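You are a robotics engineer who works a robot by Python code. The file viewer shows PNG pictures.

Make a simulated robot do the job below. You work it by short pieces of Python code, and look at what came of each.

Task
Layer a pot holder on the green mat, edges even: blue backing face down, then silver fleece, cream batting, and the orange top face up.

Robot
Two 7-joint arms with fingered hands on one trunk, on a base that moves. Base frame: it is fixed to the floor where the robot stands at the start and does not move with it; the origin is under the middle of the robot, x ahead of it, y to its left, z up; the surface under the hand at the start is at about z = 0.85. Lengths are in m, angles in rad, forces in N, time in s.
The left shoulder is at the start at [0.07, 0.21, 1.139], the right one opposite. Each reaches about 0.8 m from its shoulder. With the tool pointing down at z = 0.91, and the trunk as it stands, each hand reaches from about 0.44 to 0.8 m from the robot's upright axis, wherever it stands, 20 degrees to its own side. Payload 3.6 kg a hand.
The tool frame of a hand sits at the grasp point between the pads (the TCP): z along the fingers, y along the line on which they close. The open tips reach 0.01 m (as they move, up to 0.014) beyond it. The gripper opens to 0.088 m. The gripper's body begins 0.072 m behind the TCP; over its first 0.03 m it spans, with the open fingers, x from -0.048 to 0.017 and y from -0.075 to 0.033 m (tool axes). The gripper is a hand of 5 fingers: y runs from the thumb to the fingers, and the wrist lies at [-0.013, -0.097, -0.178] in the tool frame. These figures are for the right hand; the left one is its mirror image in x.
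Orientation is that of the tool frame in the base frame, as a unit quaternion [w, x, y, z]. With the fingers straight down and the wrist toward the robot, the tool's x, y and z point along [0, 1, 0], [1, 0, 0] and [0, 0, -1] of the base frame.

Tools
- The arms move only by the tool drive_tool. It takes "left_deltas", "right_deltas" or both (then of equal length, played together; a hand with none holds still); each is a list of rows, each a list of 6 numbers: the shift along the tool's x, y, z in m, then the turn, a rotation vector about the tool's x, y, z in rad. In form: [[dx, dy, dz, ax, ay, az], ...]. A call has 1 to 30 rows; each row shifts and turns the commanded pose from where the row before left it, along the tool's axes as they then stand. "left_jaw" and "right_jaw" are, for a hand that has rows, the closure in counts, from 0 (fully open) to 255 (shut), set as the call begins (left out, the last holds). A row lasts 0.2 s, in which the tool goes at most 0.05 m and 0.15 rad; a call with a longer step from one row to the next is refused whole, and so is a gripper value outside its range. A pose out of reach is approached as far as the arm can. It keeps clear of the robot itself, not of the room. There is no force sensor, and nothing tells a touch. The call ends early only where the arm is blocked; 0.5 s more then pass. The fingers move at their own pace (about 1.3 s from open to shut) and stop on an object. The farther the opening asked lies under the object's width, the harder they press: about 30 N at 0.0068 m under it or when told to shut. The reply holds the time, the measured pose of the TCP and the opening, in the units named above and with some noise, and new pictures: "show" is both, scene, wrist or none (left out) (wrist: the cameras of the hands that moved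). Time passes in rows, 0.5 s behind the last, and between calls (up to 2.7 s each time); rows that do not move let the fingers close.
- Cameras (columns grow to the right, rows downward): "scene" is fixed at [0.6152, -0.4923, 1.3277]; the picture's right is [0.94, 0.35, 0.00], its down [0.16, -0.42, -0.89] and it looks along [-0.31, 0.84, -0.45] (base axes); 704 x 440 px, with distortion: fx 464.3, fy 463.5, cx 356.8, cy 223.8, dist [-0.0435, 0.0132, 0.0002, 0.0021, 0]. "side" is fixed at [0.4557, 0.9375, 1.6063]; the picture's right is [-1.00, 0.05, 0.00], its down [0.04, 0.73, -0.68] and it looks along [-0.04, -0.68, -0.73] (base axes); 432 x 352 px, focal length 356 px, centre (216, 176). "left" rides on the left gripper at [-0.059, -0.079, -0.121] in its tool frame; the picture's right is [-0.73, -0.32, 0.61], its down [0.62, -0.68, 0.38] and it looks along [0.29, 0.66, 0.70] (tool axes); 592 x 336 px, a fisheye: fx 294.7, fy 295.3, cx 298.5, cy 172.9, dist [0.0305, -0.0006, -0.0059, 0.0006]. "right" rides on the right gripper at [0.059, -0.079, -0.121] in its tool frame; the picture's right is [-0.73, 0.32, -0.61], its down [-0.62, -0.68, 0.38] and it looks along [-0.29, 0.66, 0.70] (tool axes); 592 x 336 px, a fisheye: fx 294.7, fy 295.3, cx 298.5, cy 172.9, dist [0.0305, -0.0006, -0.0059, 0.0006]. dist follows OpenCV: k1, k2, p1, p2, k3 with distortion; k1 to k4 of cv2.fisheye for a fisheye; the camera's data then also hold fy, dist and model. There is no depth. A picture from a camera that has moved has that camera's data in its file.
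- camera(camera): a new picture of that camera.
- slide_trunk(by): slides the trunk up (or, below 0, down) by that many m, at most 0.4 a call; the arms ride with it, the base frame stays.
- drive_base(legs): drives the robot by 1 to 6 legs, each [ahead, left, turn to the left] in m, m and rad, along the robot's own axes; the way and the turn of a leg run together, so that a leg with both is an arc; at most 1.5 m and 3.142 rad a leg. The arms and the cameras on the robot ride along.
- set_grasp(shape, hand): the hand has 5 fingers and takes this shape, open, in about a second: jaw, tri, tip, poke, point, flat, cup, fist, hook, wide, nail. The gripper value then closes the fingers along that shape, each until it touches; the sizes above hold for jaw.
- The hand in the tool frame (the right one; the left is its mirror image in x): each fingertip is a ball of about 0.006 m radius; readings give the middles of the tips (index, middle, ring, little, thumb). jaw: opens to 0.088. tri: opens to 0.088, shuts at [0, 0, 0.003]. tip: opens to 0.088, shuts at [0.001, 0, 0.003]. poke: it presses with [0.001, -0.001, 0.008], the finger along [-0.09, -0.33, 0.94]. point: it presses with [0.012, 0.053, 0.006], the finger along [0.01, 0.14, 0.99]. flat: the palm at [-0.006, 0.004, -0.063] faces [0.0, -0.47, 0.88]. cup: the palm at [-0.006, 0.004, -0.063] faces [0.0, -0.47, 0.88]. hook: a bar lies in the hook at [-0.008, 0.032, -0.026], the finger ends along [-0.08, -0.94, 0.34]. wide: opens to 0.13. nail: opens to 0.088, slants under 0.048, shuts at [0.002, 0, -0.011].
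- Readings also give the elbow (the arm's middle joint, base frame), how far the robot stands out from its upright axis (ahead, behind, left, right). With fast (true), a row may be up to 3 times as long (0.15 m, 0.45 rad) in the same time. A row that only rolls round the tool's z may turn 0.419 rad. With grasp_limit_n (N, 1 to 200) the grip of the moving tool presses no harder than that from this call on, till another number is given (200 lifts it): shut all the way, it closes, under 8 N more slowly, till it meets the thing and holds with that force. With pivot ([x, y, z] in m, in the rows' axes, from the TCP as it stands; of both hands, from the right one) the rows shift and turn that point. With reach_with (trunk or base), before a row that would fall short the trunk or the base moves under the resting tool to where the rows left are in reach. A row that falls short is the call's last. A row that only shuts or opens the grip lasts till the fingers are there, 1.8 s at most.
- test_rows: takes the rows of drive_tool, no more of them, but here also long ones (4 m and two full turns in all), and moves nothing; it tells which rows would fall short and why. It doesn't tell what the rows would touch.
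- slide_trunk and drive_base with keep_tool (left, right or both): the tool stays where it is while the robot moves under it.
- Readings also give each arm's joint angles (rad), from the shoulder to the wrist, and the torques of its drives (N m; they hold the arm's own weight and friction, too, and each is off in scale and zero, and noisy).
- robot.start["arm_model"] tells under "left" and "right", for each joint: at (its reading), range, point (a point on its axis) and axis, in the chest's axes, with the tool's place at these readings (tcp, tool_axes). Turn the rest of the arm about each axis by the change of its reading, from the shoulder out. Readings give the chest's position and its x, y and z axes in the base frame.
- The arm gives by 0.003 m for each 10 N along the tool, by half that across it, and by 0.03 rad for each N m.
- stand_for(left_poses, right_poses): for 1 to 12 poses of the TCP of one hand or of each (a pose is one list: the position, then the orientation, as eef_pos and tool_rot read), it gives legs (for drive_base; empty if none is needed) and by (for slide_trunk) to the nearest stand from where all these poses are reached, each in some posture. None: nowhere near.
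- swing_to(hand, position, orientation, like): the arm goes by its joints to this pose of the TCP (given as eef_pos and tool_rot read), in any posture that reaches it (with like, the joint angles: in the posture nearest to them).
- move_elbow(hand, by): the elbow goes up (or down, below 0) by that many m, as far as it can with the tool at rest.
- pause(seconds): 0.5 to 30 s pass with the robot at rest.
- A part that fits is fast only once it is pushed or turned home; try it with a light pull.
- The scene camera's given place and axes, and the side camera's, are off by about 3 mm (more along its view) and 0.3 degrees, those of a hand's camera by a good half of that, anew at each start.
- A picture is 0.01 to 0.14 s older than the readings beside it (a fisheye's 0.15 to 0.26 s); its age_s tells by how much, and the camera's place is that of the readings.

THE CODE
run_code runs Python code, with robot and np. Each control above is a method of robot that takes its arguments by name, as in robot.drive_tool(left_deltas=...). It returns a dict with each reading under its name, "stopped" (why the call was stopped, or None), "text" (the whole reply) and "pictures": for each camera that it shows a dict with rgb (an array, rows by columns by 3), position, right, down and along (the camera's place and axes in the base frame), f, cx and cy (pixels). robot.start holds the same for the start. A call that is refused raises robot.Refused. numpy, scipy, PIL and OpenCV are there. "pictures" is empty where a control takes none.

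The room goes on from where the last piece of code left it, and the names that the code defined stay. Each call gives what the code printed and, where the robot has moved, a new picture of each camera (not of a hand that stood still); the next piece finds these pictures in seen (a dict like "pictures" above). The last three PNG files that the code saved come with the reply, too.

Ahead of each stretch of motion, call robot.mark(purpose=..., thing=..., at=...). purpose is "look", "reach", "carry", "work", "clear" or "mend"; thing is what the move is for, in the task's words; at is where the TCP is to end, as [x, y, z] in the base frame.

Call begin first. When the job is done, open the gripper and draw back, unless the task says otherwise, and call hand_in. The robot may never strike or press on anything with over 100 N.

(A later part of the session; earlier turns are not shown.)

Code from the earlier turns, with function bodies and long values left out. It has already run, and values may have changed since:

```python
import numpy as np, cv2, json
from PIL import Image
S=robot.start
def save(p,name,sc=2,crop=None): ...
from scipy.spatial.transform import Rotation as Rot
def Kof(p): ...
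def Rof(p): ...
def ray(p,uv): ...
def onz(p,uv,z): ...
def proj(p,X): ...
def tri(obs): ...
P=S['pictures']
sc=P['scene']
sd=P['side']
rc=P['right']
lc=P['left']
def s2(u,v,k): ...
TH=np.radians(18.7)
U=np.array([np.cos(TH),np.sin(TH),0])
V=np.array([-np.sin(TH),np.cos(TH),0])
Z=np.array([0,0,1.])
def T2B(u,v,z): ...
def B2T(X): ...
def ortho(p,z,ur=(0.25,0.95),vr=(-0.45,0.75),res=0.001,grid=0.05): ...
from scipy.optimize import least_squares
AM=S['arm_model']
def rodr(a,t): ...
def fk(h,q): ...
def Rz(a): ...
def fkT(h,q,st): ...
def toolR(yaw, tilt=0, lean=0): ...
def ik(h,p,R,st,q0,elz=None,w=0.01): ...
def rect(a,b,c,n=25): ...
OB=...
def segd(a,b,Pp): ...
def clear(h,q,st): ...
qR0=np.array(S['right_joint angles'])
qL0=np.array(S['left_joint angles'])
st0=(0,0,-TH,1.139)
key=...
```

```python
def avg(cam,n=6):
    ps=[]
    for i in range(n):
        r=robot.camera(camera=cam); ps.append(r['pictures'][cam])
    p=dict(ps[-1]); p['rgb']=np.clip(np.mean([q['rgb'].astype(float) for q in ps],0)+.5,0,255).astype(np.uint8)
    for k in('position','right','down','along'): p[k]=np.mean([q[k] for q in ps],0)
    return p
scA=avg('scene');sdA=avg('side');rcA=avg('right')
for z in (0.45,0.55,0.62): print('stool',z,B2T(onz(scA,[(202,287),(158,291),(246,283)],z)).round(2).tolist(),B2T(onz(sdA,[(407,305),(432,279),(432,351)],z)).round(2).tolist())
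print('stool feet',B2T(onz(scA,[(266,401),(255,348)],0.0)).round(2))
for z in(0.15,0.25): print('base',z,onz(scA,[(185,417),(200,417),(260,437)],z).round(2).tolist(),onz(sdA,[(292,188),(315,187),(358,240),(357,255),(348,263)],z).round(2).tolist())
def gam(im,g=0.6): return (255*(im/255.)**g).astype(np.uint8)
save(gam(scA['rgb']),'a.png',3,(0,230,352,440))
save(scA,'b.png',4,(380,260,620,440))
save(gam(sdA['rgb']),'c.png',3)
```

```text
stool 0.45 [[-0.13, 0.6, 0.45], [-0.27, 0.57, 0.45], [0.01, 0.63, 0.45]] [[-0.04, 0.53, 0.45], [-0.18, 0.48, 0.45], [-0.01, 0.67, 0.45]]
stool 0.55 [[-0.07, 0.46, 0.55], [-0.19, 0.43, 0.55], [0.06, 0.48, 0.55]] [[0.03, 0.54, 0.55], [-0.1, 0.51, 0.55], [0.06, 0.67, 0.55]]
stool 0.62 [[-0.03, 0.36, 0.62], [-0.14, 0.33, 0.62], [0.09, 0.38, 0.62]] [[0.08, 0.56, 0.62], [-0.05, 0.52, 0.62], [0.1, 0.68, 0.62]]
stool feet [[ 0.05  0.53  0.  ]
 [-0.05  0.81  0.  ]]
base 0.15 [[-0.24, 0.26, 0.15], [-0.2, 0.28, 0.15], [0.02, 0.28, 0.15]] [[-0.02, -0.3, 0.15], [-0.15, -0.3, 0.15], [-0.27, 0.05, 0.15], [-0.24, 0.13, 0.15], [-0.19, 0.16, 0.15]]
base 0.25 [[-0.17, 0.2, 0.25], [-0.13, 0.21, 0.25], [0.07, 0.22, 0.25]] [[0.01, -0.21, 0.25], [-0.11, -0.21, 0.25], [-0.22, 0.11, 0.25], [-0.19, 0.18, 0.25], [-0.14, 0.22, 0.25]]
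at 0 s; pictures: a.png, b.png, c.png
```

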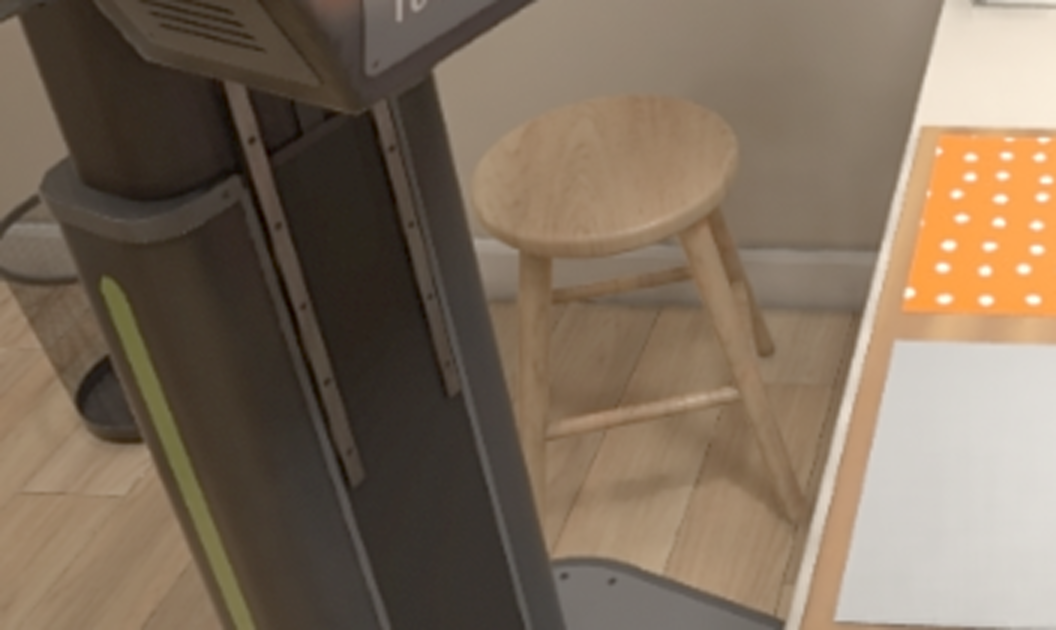

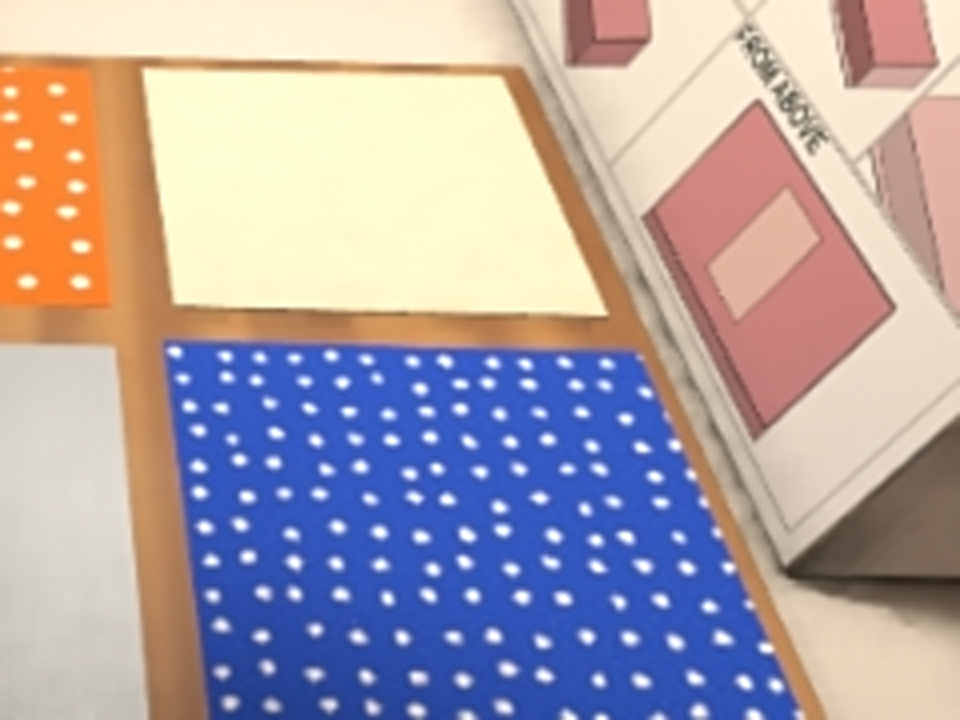

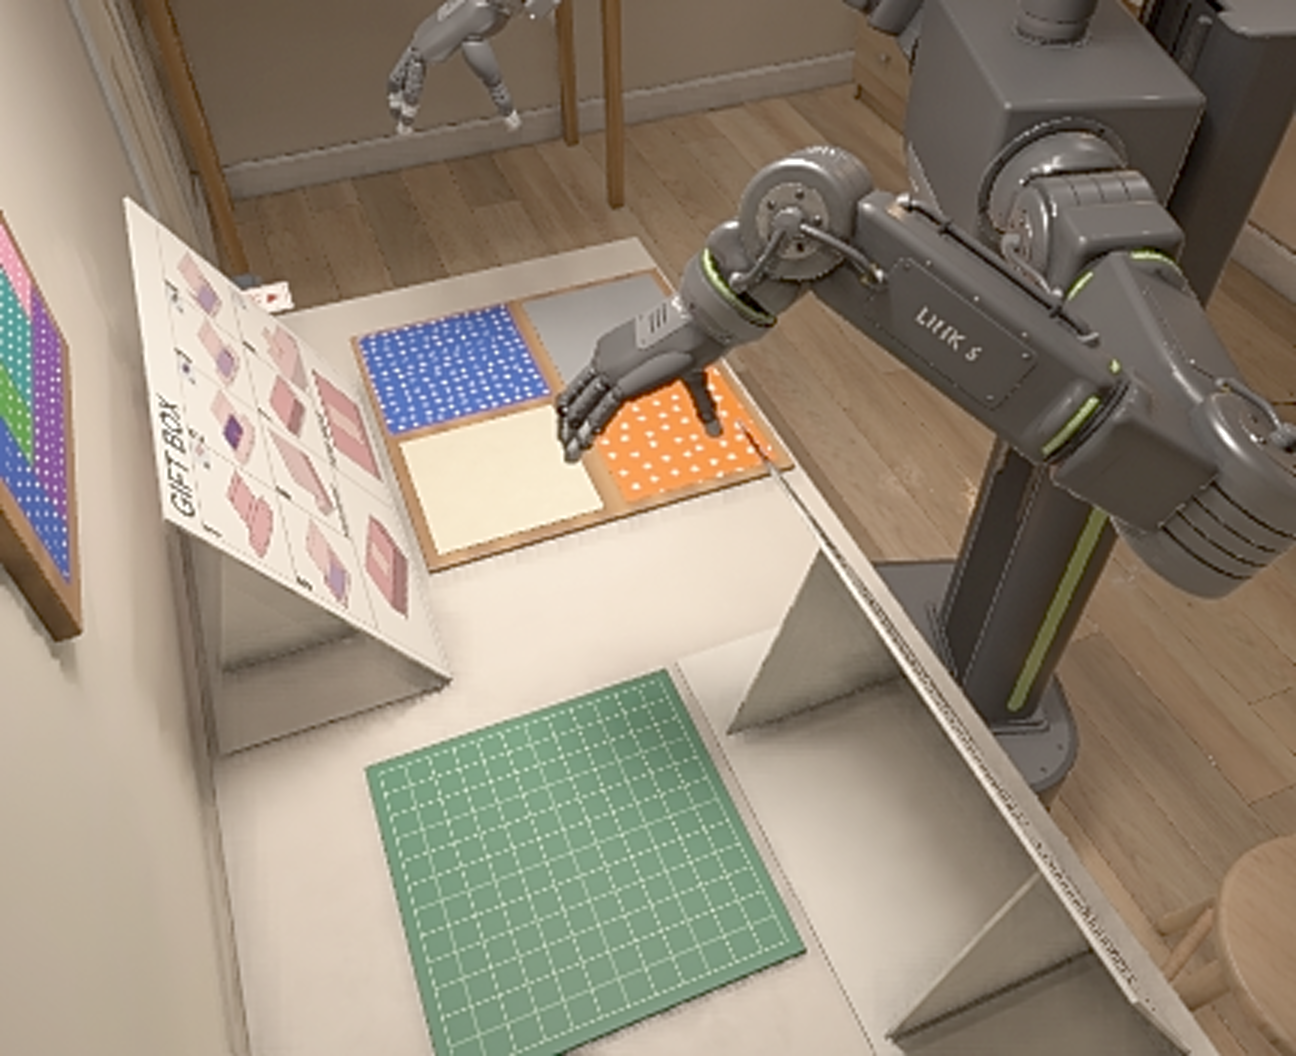

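```python
def best(h,p,R,st,q0):
    rg=np.array(AM[h]['range']);mid=rg.mean(1);half=(rg[:,1]-rg[:,0])/2
    def f(q):
        pp,RR,pts=fkT(h,q,st)
        mg=np.minimum(q-rg[:,0],rg[:,1]-q)
        return np.concatenate([(pp-p)*30,Rot.from_matrix(RR@R.T).as_rotvec()*6,0.01*(q-q0),0.1*np.maximum(0.4-mg,0)])
    s=least_squares(f,np.clip(q0,rg[:,0]+1e-3,rg[:,1]-1e-3),bounds=(rg[:,0],rg[:,1]),max_nfev=50)
    q=s.x;pp,RR,pts=fkT(h,q,st)
    return q,np.linalg.norm(pp-p),np.minimum(q-rg[:,0],rg[:,1]-q).min(),pts
key={'blueL':(0.59,-0.145,0.868),'blueUp':(0.59,-0.145,1.07),'silvR':(0.40,-0.275,0.868),'silvUp':(0.43,-0.25,1.06),'orangeR':(0.40,-0.09,0.868),'orangeUp':(0.45,-0.07,1.06),'matHi':(0.65,0.48,1.04),'matMid':(0.65,0.40,0.95),'matEnd':(0.65,0.31,0.868)}
qn=np.array([1.2,0.9,-1.6,1.3,2.1,-0.9,-1.3])
for st in [(0.0,0.15,0.35,1.25),(0.0,0.1,0.7,1.25),(0.1,0.15,0.35,1.27),(0.1,0.16,0.4,1.3),(0.14,0.16,0.25,1.3),(0.13,0.16,0.35,1.3),(0.16,0.16,0.2,1.3)]:
    out=[]
    for k,p in key.items():
        q,e,mg,pts=best('right',np.array(p),toolR(np.pi/2),st,qn)
        out.append('%s e%.3f m%.2f c%.2f'%(k,e,mg,clear('right',q,st)['st2']))
    print(st,'\n   ',' | '.join(out))
```

```text
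(0.0, 0.15, 0.35, 1.25) 
    blueL e0.000 m0.32 c0.39 | blueUp e0.000 m0.06 c0.38 | silvR e0.000 m0.36 c0.39 | silvUp e0.000 m0.15 c0.39 | orangeR e0.000 m0.54 c0.31 | orangeUp e0.000 m0.36 c0.28 | matHi e0.036 m0.16 c0.04 | matMid e0.018 m0.16 c0.02 | matEnd e0.007 m0.16 c0.07
(0.0, 0.1, 0.7, 1.25) 
    blueL e0.000 m0.17 c0.35 | blueUp e0.000 m0.22 c0.35 | silvR e0.000 m0.28 c0.35 | silvUp e0.000 m0.10 c0.35 | orangeR e0.000 m0.40 c0.31 | orangeUp e0.000 m0.27 c0.28 | matHi e0.012 m0.16 c0.04 | matMid e0.000 m0.55 c0.07 | matEnd e0.000 m0.69 c0.12
(0.1, 0.15, 0.35, 1.27) 
    blueL e0.000 m0.42 c0.33 | blueUp e0.000 m0.31 c0.33 | silvR e0.000 m0.31 c0.33 | silvUp e0.000 m0.24 c0.33 | orangeR e0.000 m0.33 c0.31 | orangeUp e0.000 m0.10 c0.28 | matHi e0.000 m0.24 c0.08 | matMid e0.000 m0.56 c0.10 | matEnd e0.000 m0.79 c0.13
(0.1, 0.16, 0.4, 1.3) 
    blueL e0.000 m0.36 c0.33 | blueUp e0.000 m0.34 c0.33 | silvR e0.000 m0.08 c0.33 | silvUp e0.000 m0.27 c0.33 | orangeR e0.000 m0.38 c0.31 | orangeUp e0.000 m0.13 c0.28 | matHi e0.000 m0.41 c0.10 | matMid e0.000 m0.66 c0.10 | matEnd e0.000 m0.80 c0.13
(0.14, 0.16, 0.25, 1.3) 
    blueL e0.000 m0.47 c0.34 | blueUp e0.000 m0.31 c0.34 | silvR e0.000 m0.23 c0.34 | silvUp e0.000 m0.31 c0.34 | orangeR e0.000 m0.37 c0.31 | orangeUp e0.000 m0.05 c0.28 | matHi e0.000 m0.19 c0.10 | matMid e0.000 m0.47 c0.10 | matEnd e0.000 m0.69 c0.13
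(0.13, 0.16, 0.35, 1.3) 
    blueL e0.000 m0.37 c0.32 | blueUp e0.000 m0.35 c0.32 | silvR e0.000 m0.10 c0.32 | silvUp e0.000 m0.26 c0.32 | orangeR e0.000 m0.38 c0.31 | orangeUp e0.000 m0.06 c0.28 | matHi e0.000 m0.38 c0.10 | matMid e0.000 m0.62 c0.10 | matEnd e0.000 m0.75 c0.13
(0.16, 0.16, 0.2, 1.3) 
    blueL e0.000 m0.53 c0.34 | blueUp e0.000 m0.30 c0.34 | silvR e0.000 m0.27 c0.34 | silvUp e0.000 m0.33 c0.34 | orangeR e0.000 m0.34 c0.31 | orangeUp e0.000 m0.01 c0.28 | matHi e0.000 m0.15 c0.10 | matMid e0.000 m0.42 c0.10 | matEnd e0.000 m0.64 c0.13
at 0 s; pictures: none, as the robot has not moved
```

```python
q=qR0.copy()
for st in [(0,0,-TH,1.2),(0,0,-TH,1.28),(0,0.04,-0.1,1.28),(0,0.08,0.15,1.28),(0,0.12,0.38,1.28),(0.05,0.14,0.38,1.28),(0.1,0.16,0.38,1.28)]:
    q,e,mg,pts=best('right',np.array([0.5477,-0.1945,1.1406]),toolR(-TH),st,q)
    print(st,round(e,4),round(mg,2),q.round(2),pts[3].round(2),clear('left',qL0,st))
for a in np.linspace(0,1,7):
    p=np.array([0.5477,-0.1945,1.1406])*(1-a)+a*np.array([0.59,-0.145,0.90])
    q,e,mg,pts=best('right',p,toolR(-TH*(1-a)+a*np.pi/2),st,q)
    print(round(a,2),round(e,4),round(mg,2),q.round(2),pts[3].round(2),clear('right',q,st))
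import inspect
print([m for m in dir(robot) if not m.startswith('_')])
```

```text
(0, 0, np.float64(-0.32637657012293964), 1.2) 0.0 0.39 [ 2.24  0.21 -2.12  1.52  1.63 -1.03  1.28] [ 0.22 -0.34  1.38] {'gift': np.float64(0.279), 'st2': np.float64(0.05)}
(0, 0, np.float64(-0.32637657012293964), 1.28) 0.0 0.4 [ 2.1   0.21 -2.17  1.59  1.42 -0.96  1.46] [ 0.24 -0.35  1.42] {'gift': np.float64(0.318), 'st2': np.float64(0.119)}
(0, 0.04, -0.1, 1.28) 0.0 0.34 [ 2.15  0.66 -2.21  1.84  1.27 -1.07  1.48] [ 0.25 -0.37  1.41] {'gift': np.float64(0.413), 'st2': np.float64(0.109)}
(0, 0.08, 0.15, 1.28) 0.0 0.15 [ 2.26  1.23 -2.25  2.05  1.12 -1.27  1.35] [ 0.25 -0.38  1.35] {'gift': np.float64(0.557), 'st2': np.float64(0.146)}
(0, 0.12, 0.38, 1.28) 0.0 0.27 [ 0.74  1.91 -0.78  2.15  1.16 -1.14  1.21] [ 0.21 -0.34  1.35] {'gift': np.float64(0.7), 'st2': np.float64(0.229)}
(0.05, 0.14, 0.38, 1.28) 0.0 0.22 [ 0.83  2.12 -0.95  2.29  1.2  -1.    1.22] [ 0.21 -0.32  1.39] {'gift': np.float64(0.678), 'st2': np.float64(0.188)}
(0.1, 0.16, 0.38, 1.28) 0.0 0.11 [ 1.14  2.26 -1.19  2.41  1.21 -1.04  1.09] [ 0.19 -0.31  1.36] {'gift': np.float64(0.659), 'st2': np.float64(0.153)}
0.0 0.0 0.11 [ 1.15  2.25 -1.2   2.41  1.2  -1.05  1.09] [ 0.19 -0.31  1.36] {'gift': np.float64(0.251), 'st2': np.float64(0.326)}
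0.17 0.0 0.17 [ 1.35  2.22 -1.46  2.35  1.22 -0.89  0.69] [ 0.19 -0.31  1.32] {'gift': np.float64(0.222), 'st2': np.float64(0.326)}
0.33 0.0 0.28 [ 1.34  2.17 -1.6   2.24  1.39 -0.68  0.23] [ 0.21 -0.32  1.31] {'gift': np.float64(0.192), 'st2': np.float64(0.326)}
0.5 0.0 0.42 [ 1.43  2.07 -1.77  2.09  1.68 -0.63 -0.35] [ 0.23 -0.32  1.29] {'gift': np.float64(0.163), 'st2': np.float64(0.326)}
0.67 0.0 0.59 [ 1.56  1.95 -1.97  1.92  1.95 -0.7  -0.89] [ 0.27 -0.32  1.27] {'gift': np.float64(0.135), 'st2': np.float64(0.326)}
0.83 0.0 0.42 [ 1.63  1.78 -2.15  1.73  2.2  -0.78 -1.36] [ 0.32 -0.31  1.26] {'gift': np.float64(0.108), 'st2': np.float64(0.326)}
1.0 0.0 0.4 [ 1.48  1.56 -2.17  1.52  2.46 -0.86 -1.81] [ 0.38 -0.29  1.26] {'gift': np.float64(0.081), 'st2': np.float64(0.326)}
['Refused', 'start']
at 0 s; pictures: none, as the robot has not moved
```

```python
def show(r,keys=('stopped','clock','right_eef_pos','right_tool_rot','right_opening','right_joint angles','right_elbow','robot x, y, heading','chest position','stands out')):
    for k in keys: print(k,r.get(k))
def leg_to(r,u,v,h):
    x,y,a=r['robot x, y, heading'];D=T2B(u,v,0)[:2]-np.array([x,y]);t=TH+h-a
    D=Rz(-a)[:2,:2]@D
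    if abs(t)>1e-3:
        Vm=np.array([[np.sin(t)/t,-(1-np.cos(t))/t],[(1-np.cos(t))/t,np.sin(t)/t]]);D=np.linalg.solve(Vm,D)
    return [float(D[0]),float(D[1]),float(t)]
robot.mark(purpose='reach',thing='blue backing',at=T2B(0.59,-0.145,0.87).round(3).tolist())
r=robot.slide_trunk(by=0.14,keep_tool='right');show(r)
print(r['left_eef_pos'])
if r['stopped'] is None and r['left_eef_pos'][2]>1.22:
    lg=leg_to(r,0.0,0.12,0.38);print(lg)
    r=robot.drive_base(legs=[lg],keep_tool='right');show(r);print(r['text'])
```

```text
stopped None
clock 2.9
right_eef_pos [0.5799, -0.0082, 1.1398]
right_tool_rot [0.0, 0.707, 0.708, -0.001]
right_opening 0.088
right_joint angles [1.847, 0.339, -1.806, 1.627, 1.183, -1.251, 1.393]
right_elbow [0.3591, -0.2853, 1.3551]
robot x, y, heading [0.0003, 0.0027, -0.001]
chest position [0.0035, 0.0025, 1.2805]
stands out [0.644, 0.267, 0.584, 0.35]
[0.4297, 0.3722, 1.2392]
[0.001983974590120672, 0.12001489666789188, 0.7073765701229396]
stopped None
clock 7.6
right_eef_pos [0.5801, -0.0086, 1.1402]
right_tool_rot [0.001, 0.706, 0.708, 0.0]
right_opening 0.088
right_joint angles [2.035, 1.379, -1.941, 2.121, 1.072, -1.389, 1.281]
right_elbow [0.3588, -0.2835, 1.3066]
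robot x, y, heading [-0.0204, 0.0825, 0.505]
chest position [-0.0183, 0.0851, 1.2772]
stands out [0.536, 0.267, 0.582, 0.575]
clock: 7.6
left_eef_pos: [0.1765, 0.6172, 1.2384]
left_tool_rot: [-0.001, 0.507, 0.862, -0.001]
left_opening: 0.0879
left_shape: jaw
left_fingertips: [[-0.0047, 0.0484, 0.0016], [0.0081, 0.0497, 0.0029], [0.0235, 0.0508, 0.0], [0.0361, 0.0492, -0.0159], [-0.0003, -0.0503, 0.0011]]
left_joint angles: [-0.033, 1.602, 0.506, 2.122, 1.499, -1.41, 0.576]
left_joint torques: [3.29, 13.54, 6.53, -0.61, -0.22, 0.28, 0.12]
left_elbow: [-0.1859, 0.5815, 1.3016]
right_eef_pos: [0.5801, -0.0086, 1.1402]
right_tool_rot: [0.001, 0.706, 0.708, 0.0]
right_opening: 0.088
right_shape: jaw
right_fingertips: [[0.0046, 0.0491, 0.0027], [-0.009, 0.0503, 0.0028], [-0.0231, 0.0498, 0.0004], [-0.0362, 0.0475, -0.0166], [-0.0002, -0.0492, 0.0013]]
right_joint angles: [2.035, 1.379, -1.941, 2.121, 1.072, -1.389, 1.281]
right_joint torques: [10.08, -3.72, 7.58, -0.92, -0.36, 0.09, 0.07]
right_elbow: [0.3588, -0.2835, 1.3066]
trunk travel left (down, up): [-0.814, 0.126]
robot x, y, heading: [-0.0204, 0.0825, 0.505]
stands out: [0.536, 0.267, 0.582, 0.575]
chest position: [-0.0183, 0.0851, 1.2772]
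chest axes: [[0.8748, 0.4844, -0.0018], [-0.4844, 0.8748, 0.0002], [0.0016, 0.0007, 1.0]]
cut short: leg 1
at 8 s; pictures: scene, left, side
```

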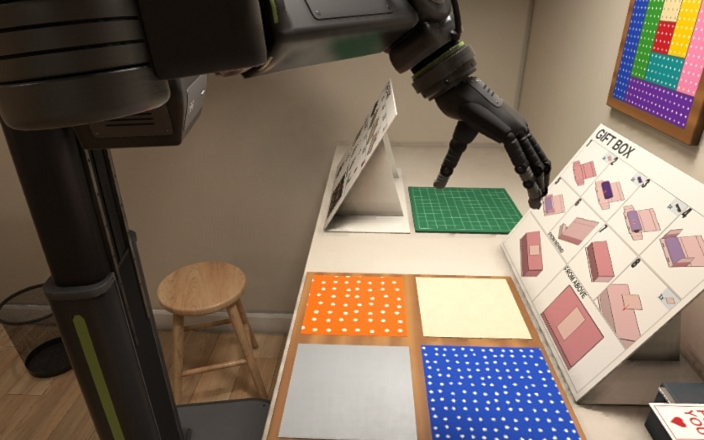

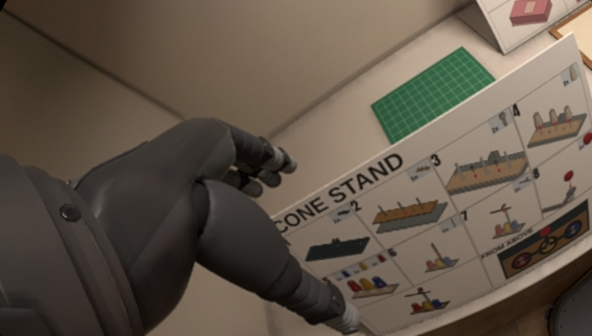

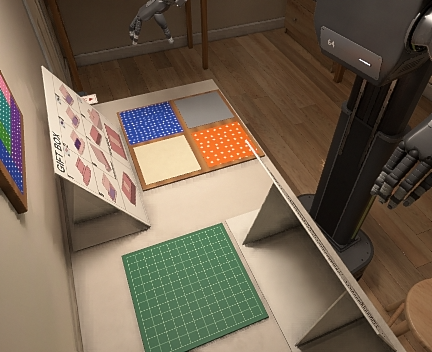

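```python
lcA=avg('left',8);scA2=avg('scene');sdA2=avg('side')
save(gam(lcA['rgb'],0.45),'a.png',4,(330,130,592,336))
Image.fromarray(gam(ortho(lcA,0.0,(-0.2,0.9),(-0.3,1.1),0.0015,0.1),0.45)).save('b.png')
Image.fromarray(gam(ortho(scA2,0.2,(-0.5,0.5),(-0.3,1.0),0.0015,0.1),0.5)).save('c.png')
print(B2T(lcA['position']))
```

```text
[0.2986 0.455  1.3585]
at 8 s; pictures: a.png, b.png, c.png
```

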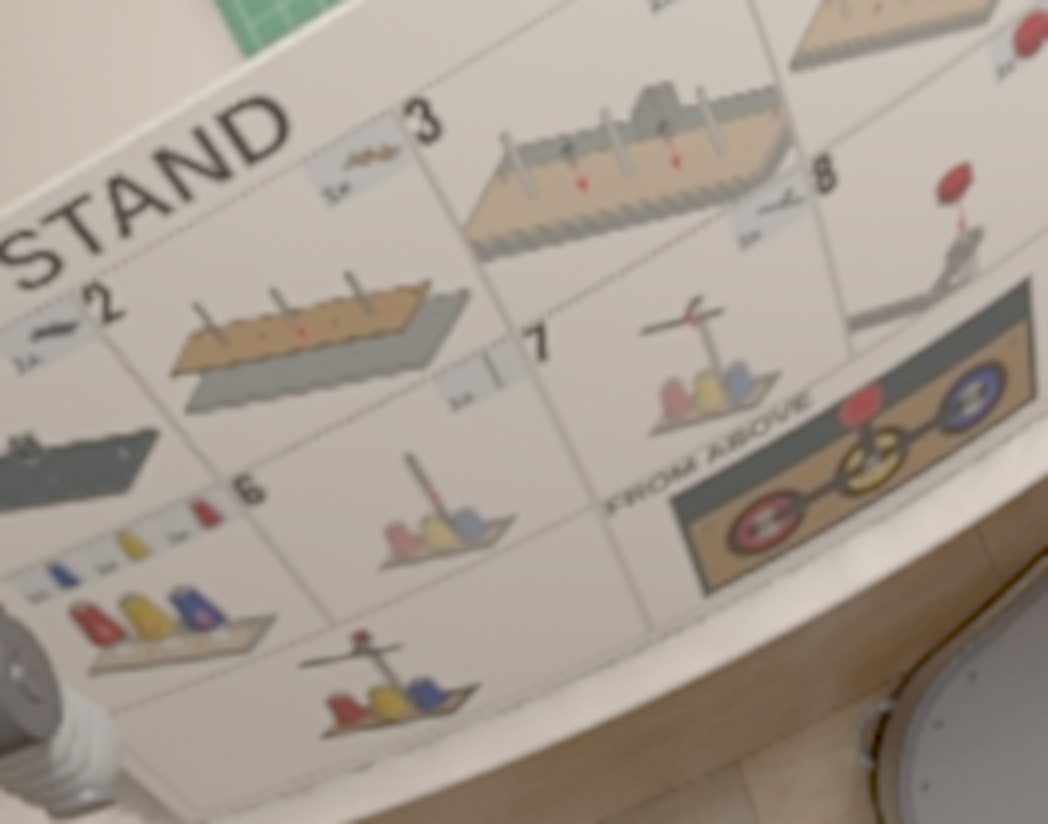

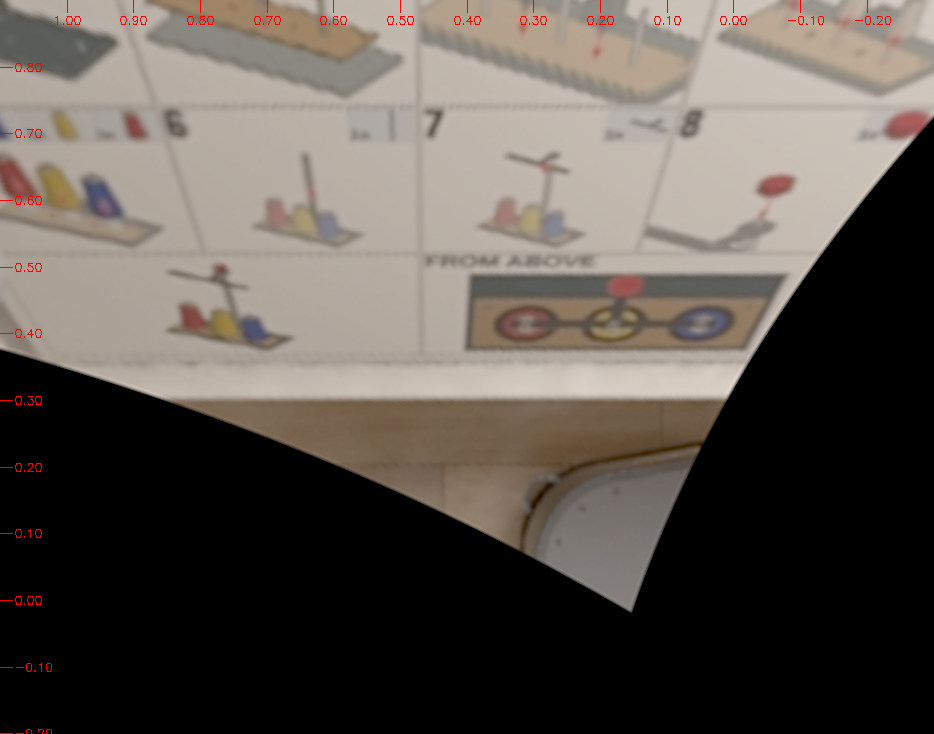

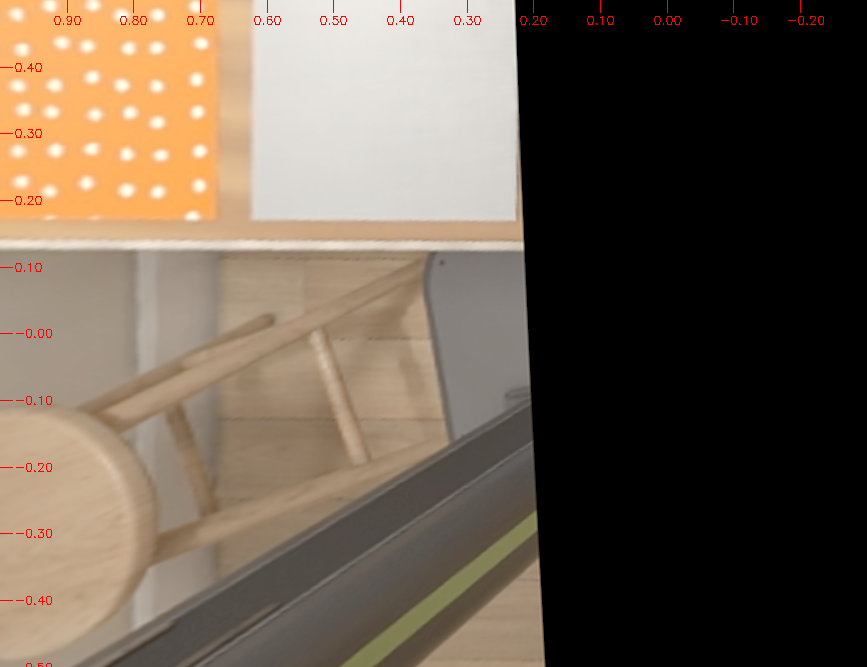

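```python
def basegap(st):
    out=[]
    for f in [(0.05,0.53),(-0.23,0.43),(-0.09,0.50)]:
        d=Rz(-st[2])[:2,:2]@(np.array(f)-np.array(st[:2]));e=np.abs(d)-0.15
        out.append(np.linalg.norm(np.maximum(e,0))-0.10-0.015)
    return np.round(out,3), round(st[0]+0.15*(abs(np.cos(st[2]))+abs(np.sin(st[2])))+0.1,3)
for st in [(0.0,0.15,0.6,1.25),(-0.01,0.15,0.75,1.25),(-0.01,0.15,0.75,1.2),(0.0,0.12,0.9,1.25),(0.0,0.13,0.9,1.2),(0.01,0.1,1.05,1.25),(0.06,0.16,0.5,1.28)]:
    out=[]
    for k,p in key.items():
        q,e,mg,pts=best('right',np.array(p),toolR(np.pi/2),st,qn)
        rg=np.array(AM['right']['range']);j=np.argmin(np.minimum(q-rg[:,0],rg[:,1]-q))+1
        out.append('%s e%.3f m%.2f(%d) c%.2f'%(k,e,mg,j,clear('right',q,st)['st2']))
    print(st,basegap(st),'\n   ',' | '.join(out))
```

```text
(0.0, 0.15, 0.6, 1.25) (array([0.057, 0.096, 0.075]), np.float64(0.308)) 
    blueL e0.000 m0.28(5) c0.34 | blueUp e0.000 m0.13(6) c0.34 | silvR e0.000 m0.28(3) c0.34 | silvUp e0.000 m0.09(6) c0.34 | orangeR e0.000 m0.41(3) c0.31 | orangeUp e0.000 m0.37(2) c0.28 | matHi e0.006 m0.16(4) c0.04 | matMid e0.000 m0.54(6) c0.06 | matEnd e0.000 m0.66(6) c0.11
(-0.01, 0.15, 0.75, 1.25) (array([0.061, 0.09 , 0.048]), np.float64(0.302)) 
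    blueL e0.000 m0.01(5) c0.32 | blueUp e0.000 m0.09(6) c0.32 | silvR e0.000 m0.23(6) c0.32 | silvUp e0.000 m0.04(6) c0.32 | orangeR e0.000 m0.33(3) c0.31 | orangeUp e0.000 m0.16(2) c0.28 | matHi e0.000 m0.41(6) c0.06 | matMid e0.000 m0.60(6) c0.08 | matEnd e0.000 m0.71(6) c0.12
(-0.01, 0.15, 0.75, 1.2) (array([0.061, 0.09 , 0.048]), np.float64(0.302)) 
    blueL e0.000 m0.26(6) c0.30 | blueUp e0.000 m0.00(6) c0.30 | silvR e0.000 m0.21(6) c0.30 | silvUp e0.000 m0.00(6) c0.30 | orangeR e0.000 m0.29(2) c0.30 | orangeUp e0.000 m0.11(2) c0.28 | matHi e0.000 m0.38(6) c0.05 | matMid e0.000 m0.53(6) c0.08 | matEnd e0.000 m0.66(6) c0.12
(0.0, 0.12, 0.9, 1.25) (array([0.098, 0.108, 0.067]), np.float64(0.311)) 
    blueL e0.000 m0.21(3) c0.30 | blueUp e0.000 m0.12(6) c0.30 | silvR e0.000 m0.09(2) c0.30 | silvUp e0.004 m0.00(2) c0.30 | orangeR e0.000 m0.22(2) c0.30 | orangeUp e0.006 m0.00(2) c0.28 | matHi e0.000 m0.48(6) c0.08 | matMid e0.000 m0.67(6) c0.09 | matEnd e0.000 m0.75(5) c0.12
(0.0, 0.13, 0.9, 1.2) (array([0.088, 0.102, 0.057]), np.float64(0.311)) 
    blueL e0.000 m0.29(6) c0.28 | blueUp e0.000 m0.01(6) c0.28 | silvR e0.000 m0.07(2) c0.28 | silvUp e0.019 m0.00(6) c0.28 | orangeR e0.000 m0.11(2) c0.28 | orangeUp e0.012 m0.00(6) c0.28 | matHi e0.000 m0.40(6) c0.07 | matMid e0.000 m0.58(6) c0.09 | matEnd e0.000 m0.74(6) c0.13
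(0.01, 0.1, 1.05, 1.25) (array([0.13 , 0.108, 0.085]), np.float64(0.315)) 
    blueL e0.000 m0.28(3) c0.28 | blueUp e0.000 m0.13(6) c0.28 | silvR e0.000 m0.00(2) c0.28 | silvUp e0.025 m0.00(2) c0.28 | orangeR e0.000 m0.03(2) c0.28 | orangeUp e0.031 m0.00(2) c0.28 | matHi e0.000 m0.52(6) c0.10 | matMid e0.000 m0.72(6) c0.10 | matEnd e0.000 m0.72(5) c0.13
(0.06, 0.16, 0.5, 1.28) (array([0.065, 0.111, 0.105]), np.float64(0.364)) 
    blueL e0.000 m0.32(5) c0.33 | blueUp e0.000 m0.26(6) c0.33 | silvR e0.000 m0.16(3) c0.33 | silvUp e0.000 m0.19(6) c0.33 | orangeR e0.000 m0.37(3) c0.31 | orangeUp e0.000 m0.22(4) c0.28 | matHi e0.000 m0.51(6) c0.09 | matMid e0.000 m0.70(6) c0.10 | matEnd e0.000 m0.81(6) c0.13
at 8 s; pictures: none, as the robot has not moved
```

```python
from scipy.spatial.transform import Slerp
from scipy.interpolate import CubicSpline, PchipInterpolator
RT=Rz(TH)   # table -> base
def q2R(q): return Rot.from_quat([q[1],q[2],q[3],q[0]]).as_matrix()
def poseT(r,h='right'): return RT.T@np.array(r[h+'_eef_pos']),RT.T@q2R(r[h+'_tool_rot'])
def tipsT(r,h='right'):
    p,R=poseT(r,h);return p+np.array(r[h+'_fingertips'])@R.T
CMD={'p':poseT(r)[0],'R':poseT(r)[1]}
LAST={'r':r}
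def rows_from(poses):
    p,R=CMD['p'],CMD['R'];rows=[]
    for pp,RR in poses:
        rows.append(np.r_[R.T@(pp-p),Rot.from_matrix(R.T@RR).as_rotvec()].tolist());p,R=np.array(pp),RR
    return rows
def ease(n,a=0.25,b=0.25):
    t=np.linspace(0,1,2001);v=np.ones_like(t)
    if a>0:v=np.minimum(v,t/a)
    if b>0:v=np.minimum(v,(1-t)/b)
    s=np.cumsum(v);s=(s-s[0])/(s[-1]-s[0]);return np.interp(np.arange(1,n+1)/n,t,s)
def path(wps,n,R1=None,a=0.25,b=0.25,rs=(0,1)):
    W=np.array([CMD['p']]+[np.array(w,float) for w in wps]);L=np.r_[0,np.cumsum(np.linalg.norm(np.diff(W,axis=0),axis=1)+1e-6)]
    f=PchipInterpolator(L,W);d=f(np.linspace(0,L[-1],600));A=np.r_[0,np.cumsum(np.linalg.norm(np.diff(d,axis=0),axis=1)+1e-9)]
    s=ease(n,a,b);Pp=np.stack([np.interp(s*A[-1],A,d[:,i]) for i in range(3)],1)
    R1=CMD['R'] if R1 is None else R1
    sl=Slerp([0,1],Rot.from_matrix([CMD['R'],R1]))
    return [(Pp[i],sl(np.clip((s[i]-rs[0])/(rs[1]-rs[0]),0,1)).as_matrix()) for i in range(n)]
def stand(r):
    x,y,a=r['robot x, y, heading'];t=B2T([x,y,0]);return (t[0],t[1],a-TH,r['chest position'][2])
def check(poses):
    rows=np.array(rows_from(poses));print('max step',np.linalg.norm(rows[:,:3],axis=1).max().round(4),np.linalg.norm(rows[:,3:],axis=1).max().round(3))
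    t=robot.test_rows(right_deltas=rows.tolist());print(t['text']);return t
def go(poses,jaw=None,**kw):
    rows=rows_from(poses)
    if jaw is not None: kw['right_jaw']=int(jaw)
    r=robot.drive_tool(right_deltas=rows,**kw);LAST['r']=r
    CMD['p'],CMD['R']=np.array(poses[-1][0]),poses[-1][1]
    rep(r);return r
def rep(r):
    p,R=poseT(r)
    print('t',r['clock'],'stopped',r['stopped'],'pT',p.round(4),'err',(p-CMD['p']).round(4),'rot err',Rot.from_matrix(CMD['R'].T@R).as_rotvec().round(3),'open',r['right_opening'])
    q=np.array(r['right_joint angles']);print('   q',q,'tq',r['right_joint torques'],'elbow',B2T(r['right_elbow']).round(3),'chest z',r['chest position'][2],{k:float(v) for k,v in clear('right',q,stand(r)).items()})
    ex=[l for l in r['text'].split('\n') if not l.startswith(('clock','left_','right_','trunk travel','robot x','stands out','chest'))]
    if ex: print('   ',ex)
RV=toolR(np.pi/2)
ps=path([(0.59,-0.152,0.94)],17,RV,0.2,0.2)
t=check(ps)
```

```text
max step 0.0154 0.139
every row is in reach
right fingertips at the last pose, as now bent (base frame): [[0.586, 0.09, 0.939], [0.599, 0.096, 0.938], [0.613, 0.1, 0.941], [0.626, 0.103, 0.957], [0.623, -0.002, 0.939]]
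at 8 s; pictures: scene, side
```

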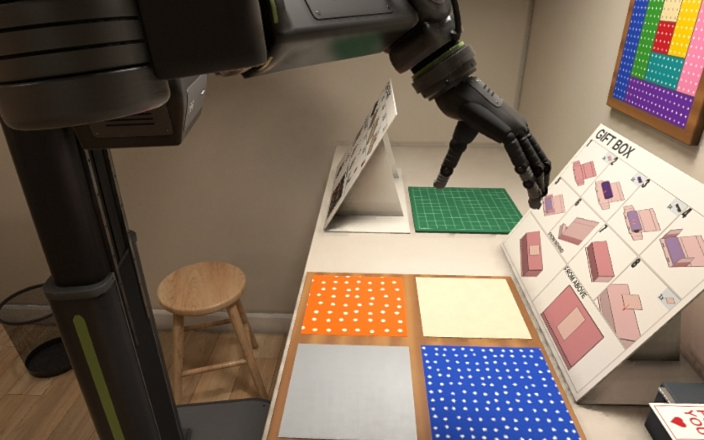

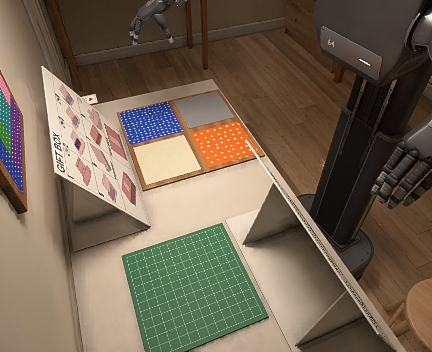

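```python
r=go(ps,jaw=152);print(r['right_fingertips'])
if r['stopped'] is None:
    lg=leg_to(r,0.0,0.14,0.5);print(lg)
    r=robot.drive_base(legs=[lg],keep_tool='right');LAST['r']=r;rep(r);print(np.round(stand(r),3))
    lcA=avg('left',6)
    Image.fromarray(gam(ortho(lcA,0.0,(-0.2,0.9),(-0.3,1.1),0.0015,0.1),0.45)).save('b.png')
    print(B2T(lcA['position']))
```

```text
t 12.1 stopped None pT [ 0.5909 -0.1513  0.94  ] err [0.0009 0.0007 0.    ] rot err [-0.001 -0.004  0.003] open 0.0361
   q [ 1.398  0.998 -1.85   1.183  2.374 -1.011 -1.567] tq [15.32, 1.76, 6.11, -0.45, 0.34, 0.02, 0.11] elbow [ 0.34  -0.314  1.239] chest z 1.2788 {'gift': 0.107, 'st2': 0.399}
    ["right joints allow a turn about the tool's z of: [0.698, -0.524]"]
[[0.005, 0.0245, 0.0031], [-0.0087, 0.0241, 0.0033], [-0.0228, 0.0246, 0.0002], [-0.0347, 0.0256, -0.0102], [-0.0007, -0.0244, 0.0024]]
[0.011740180422282432, 0.054768513332444396, 0.32137657012293963]
t 15.3 stopped None pT [ 0.5874 -0.1547  0.94  ] err [-0.0026 -0.0027  0.    ] rot err [-0.005 -0.005 -0.001] open 0.0361
   q [ 1.306  1.527 -1.854  1.23   2.51  -1.075 -1.799] tq [7.47, 3.84, 6.14, -1.18, 0.33, -0.15, 0.13] elbow [ 0.342 -0.264  1.255] chest z 1.2767 {'gift': 0.102, 'st2': 0.376}
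[0.005 0.139 0.497 1.277]
[0.1605 0.5809 1.3585]
at 15 s; pictures: scene, right, left, side, b.png
```

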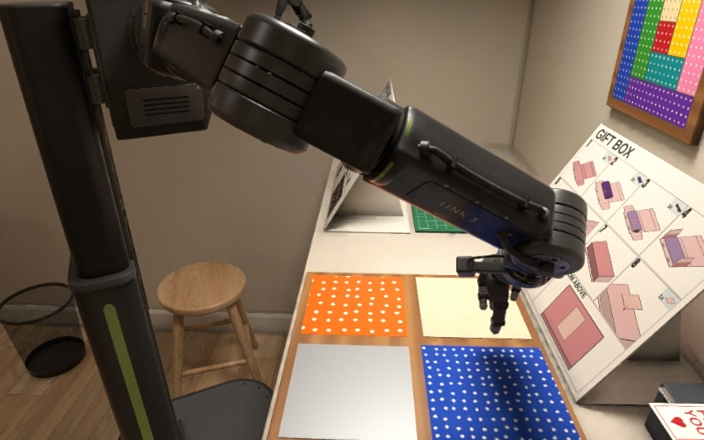

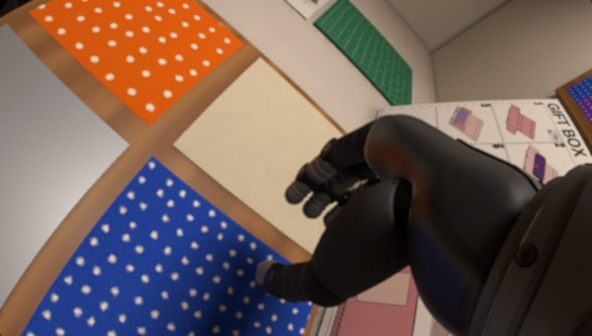

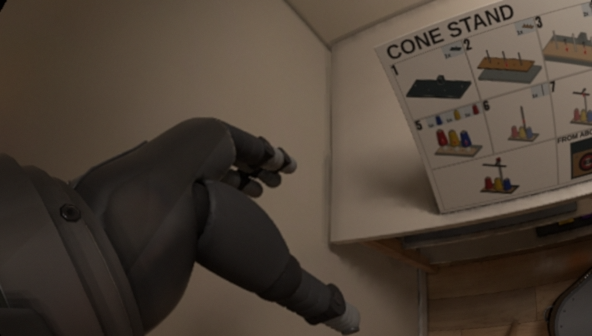

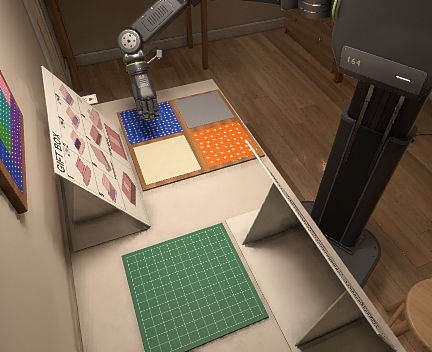

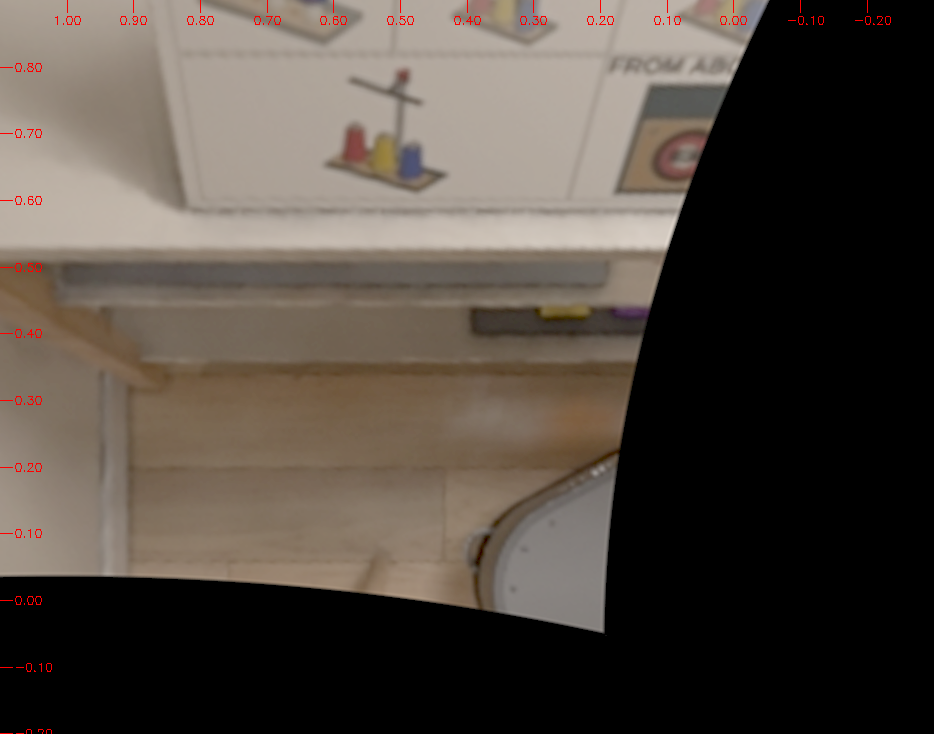

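```python
def basegap(st):
    out=[]
    for f in [(0.05,0.53),(-0.23,0.43),(-0.09,0.50)]:
        d=Rz(-st[2])[:2,:2]@(np.array(f)-np.array(st[:2]));e=np.abs(d)-0.18
        out.append(np.linalg.norm(np.maximum(e,0))-0.05-0.015)
    return np.round(out,3), round(st[0]+0.18*(abs(np.cos(st[2]))+abs(np.sin(st[2])))+0.04,3)
qc=np.array(r['right_joint angles'])
for st in [(0.005,0.139,0.497,1.277),(0.015,0.19,0.5,1.277),(0.015,0.19,0.6,1.277),(0.01,0.19,0.68,1.277),(0.01,0.17,0.68,1.277)]:
    out=[]
    for k,p in key.items():
        q,e,mg,pts=best('right',np.array(p),toolR(np.pi/2),st,qn)
        rg=np.array(AM['right']['range']);j=np.argmin(np.minimum(q-rg[:,0],rg[:,1]-q))+1
        out.append('%s e%.3f m%.2f(%d) c%.2f'%(k,e,mg,j,clear('right',q,st)['st2']))
    print(st,basegap(st),'\n   ',' | '.join(out))
rcH=avg('right',8);scH=avg('scene');sdH=avg('side')
Image.fromarray(ortho(rcH,0.857,(0.28,0.72),(-0.33,0.1),0.0005,0.02)).save('a.png')
save(rcH,'b.png',4,(130,100,400,336))
Image.fromarray(gam(ortho(scH,0.2,(-0.4,0.3),(0.0,0.9),0.001,0.1),0.5)).save('c.png')
```

```text
(0.005, 0.139, 0.497, 1.277) (array([0.084, 0.123, 0.118]), np.float64(0.289)) 
    blueL e0.000 m0.38(5) c0.38 | blueUp e0.000 m0.18(6) c0.38 | silvR e0.000 m0.17(3) c0.38 | silvUp e0.000 m0.19(6) c0.38 | orangeR e0.000 m0.47(5) c0.31 | orangeUp e0.000 m0.36(4) c0.28 | matHi e0.021 m0.16(4) c0.05 | matMid e0.005 m0.16(4) c0.03 | matEnd e0.000 m0.46(4) c0.09
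(0.015, 0.19, 0.5, 1.277) (array([0.038, 0.083, 0.077]), np.float64(0.299)) 
    blueL e0.000 m0.28(6) c0.34 | blueUp e0.000 m0.12(6) c0.34 | silvR e0.000 m0.08(3) c0.34 | silvUp e0.000 m0.08(6) c0.34 | orangeR e0.000 m0.37(3) c0.31 | orangeUp e0.000 m0.39(6) c0.28 | matHi e0.000 m0.23(4) c0.06 | matMid e0.000 m0.58(6) c0.07 | matEnd e0.000 m0.66(6) c0.11
(0.015, 0.19, 0.6, 1.277) (array([0.026, 0.091, 0.07 ]), np.float64(0.305)) 
    blueL e0.000 m0.27(6) c0.32 | blueUp e0.000 m0.11(6) c0.32 | silvR e0.000 m0.13(3) c0.32 | silvUp e0.000 m0.06(6) c0.32 | orangeR e0.000 m0.27(3) c0.31 | orangeUp e0.000 m0.30(2) c0.28 | matHi e0.000 m0.48(6) c0.08 | matMid e0.000 m0.65(6) c0.08 | matEnd e0.000 m0.69(6) c0.12
(0.01, 0.19, 0.68, 1.277) (array([0.023, 0.093, 0.059]), np.float64(0.303)) 
    blueL e0.010 m0.00(5) c0.31 | blueUp e0.000 m0.08(6) c0.31 | silvR e0.000 m0.13(6) c0.31 | silvUp e0.000 m0.03(6) c0.31 | orangeR e0.000 m0.21(3) c0.31 | orangeUp e0.000 m0.20(2) c0.28 | matHi e0.000 m0.52(6) c0.09 | matMid e0.000 m0.67(6) c0.09 | matEnd e0.000 m0.74(5) c0.12
(0.01, 0.17, 0.68, 1.277) (array([0.043, 0.108, 0.074]), np.float64(0.303)) 
    blueL e0.007 m0.00(3) c0.32 | blueUp e0.000 m0.13(6) c0.32 | silvR e0.000 m0.14(3) c0.32 | silvUp e0.000 m0.08(6) c0.32 | orangeR e0.000 m0.22(3) c0.31 | orangeUp e0.000 m0.22(2) c0.28 | matHi e0.000 m0.49(6) c0.08 | matMid e0.000 m0.66(6) c0.09 | matEnd e0.000 m0.75(5) c0.12
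at 15 s; pictures: a.png, b.png, c.png
```

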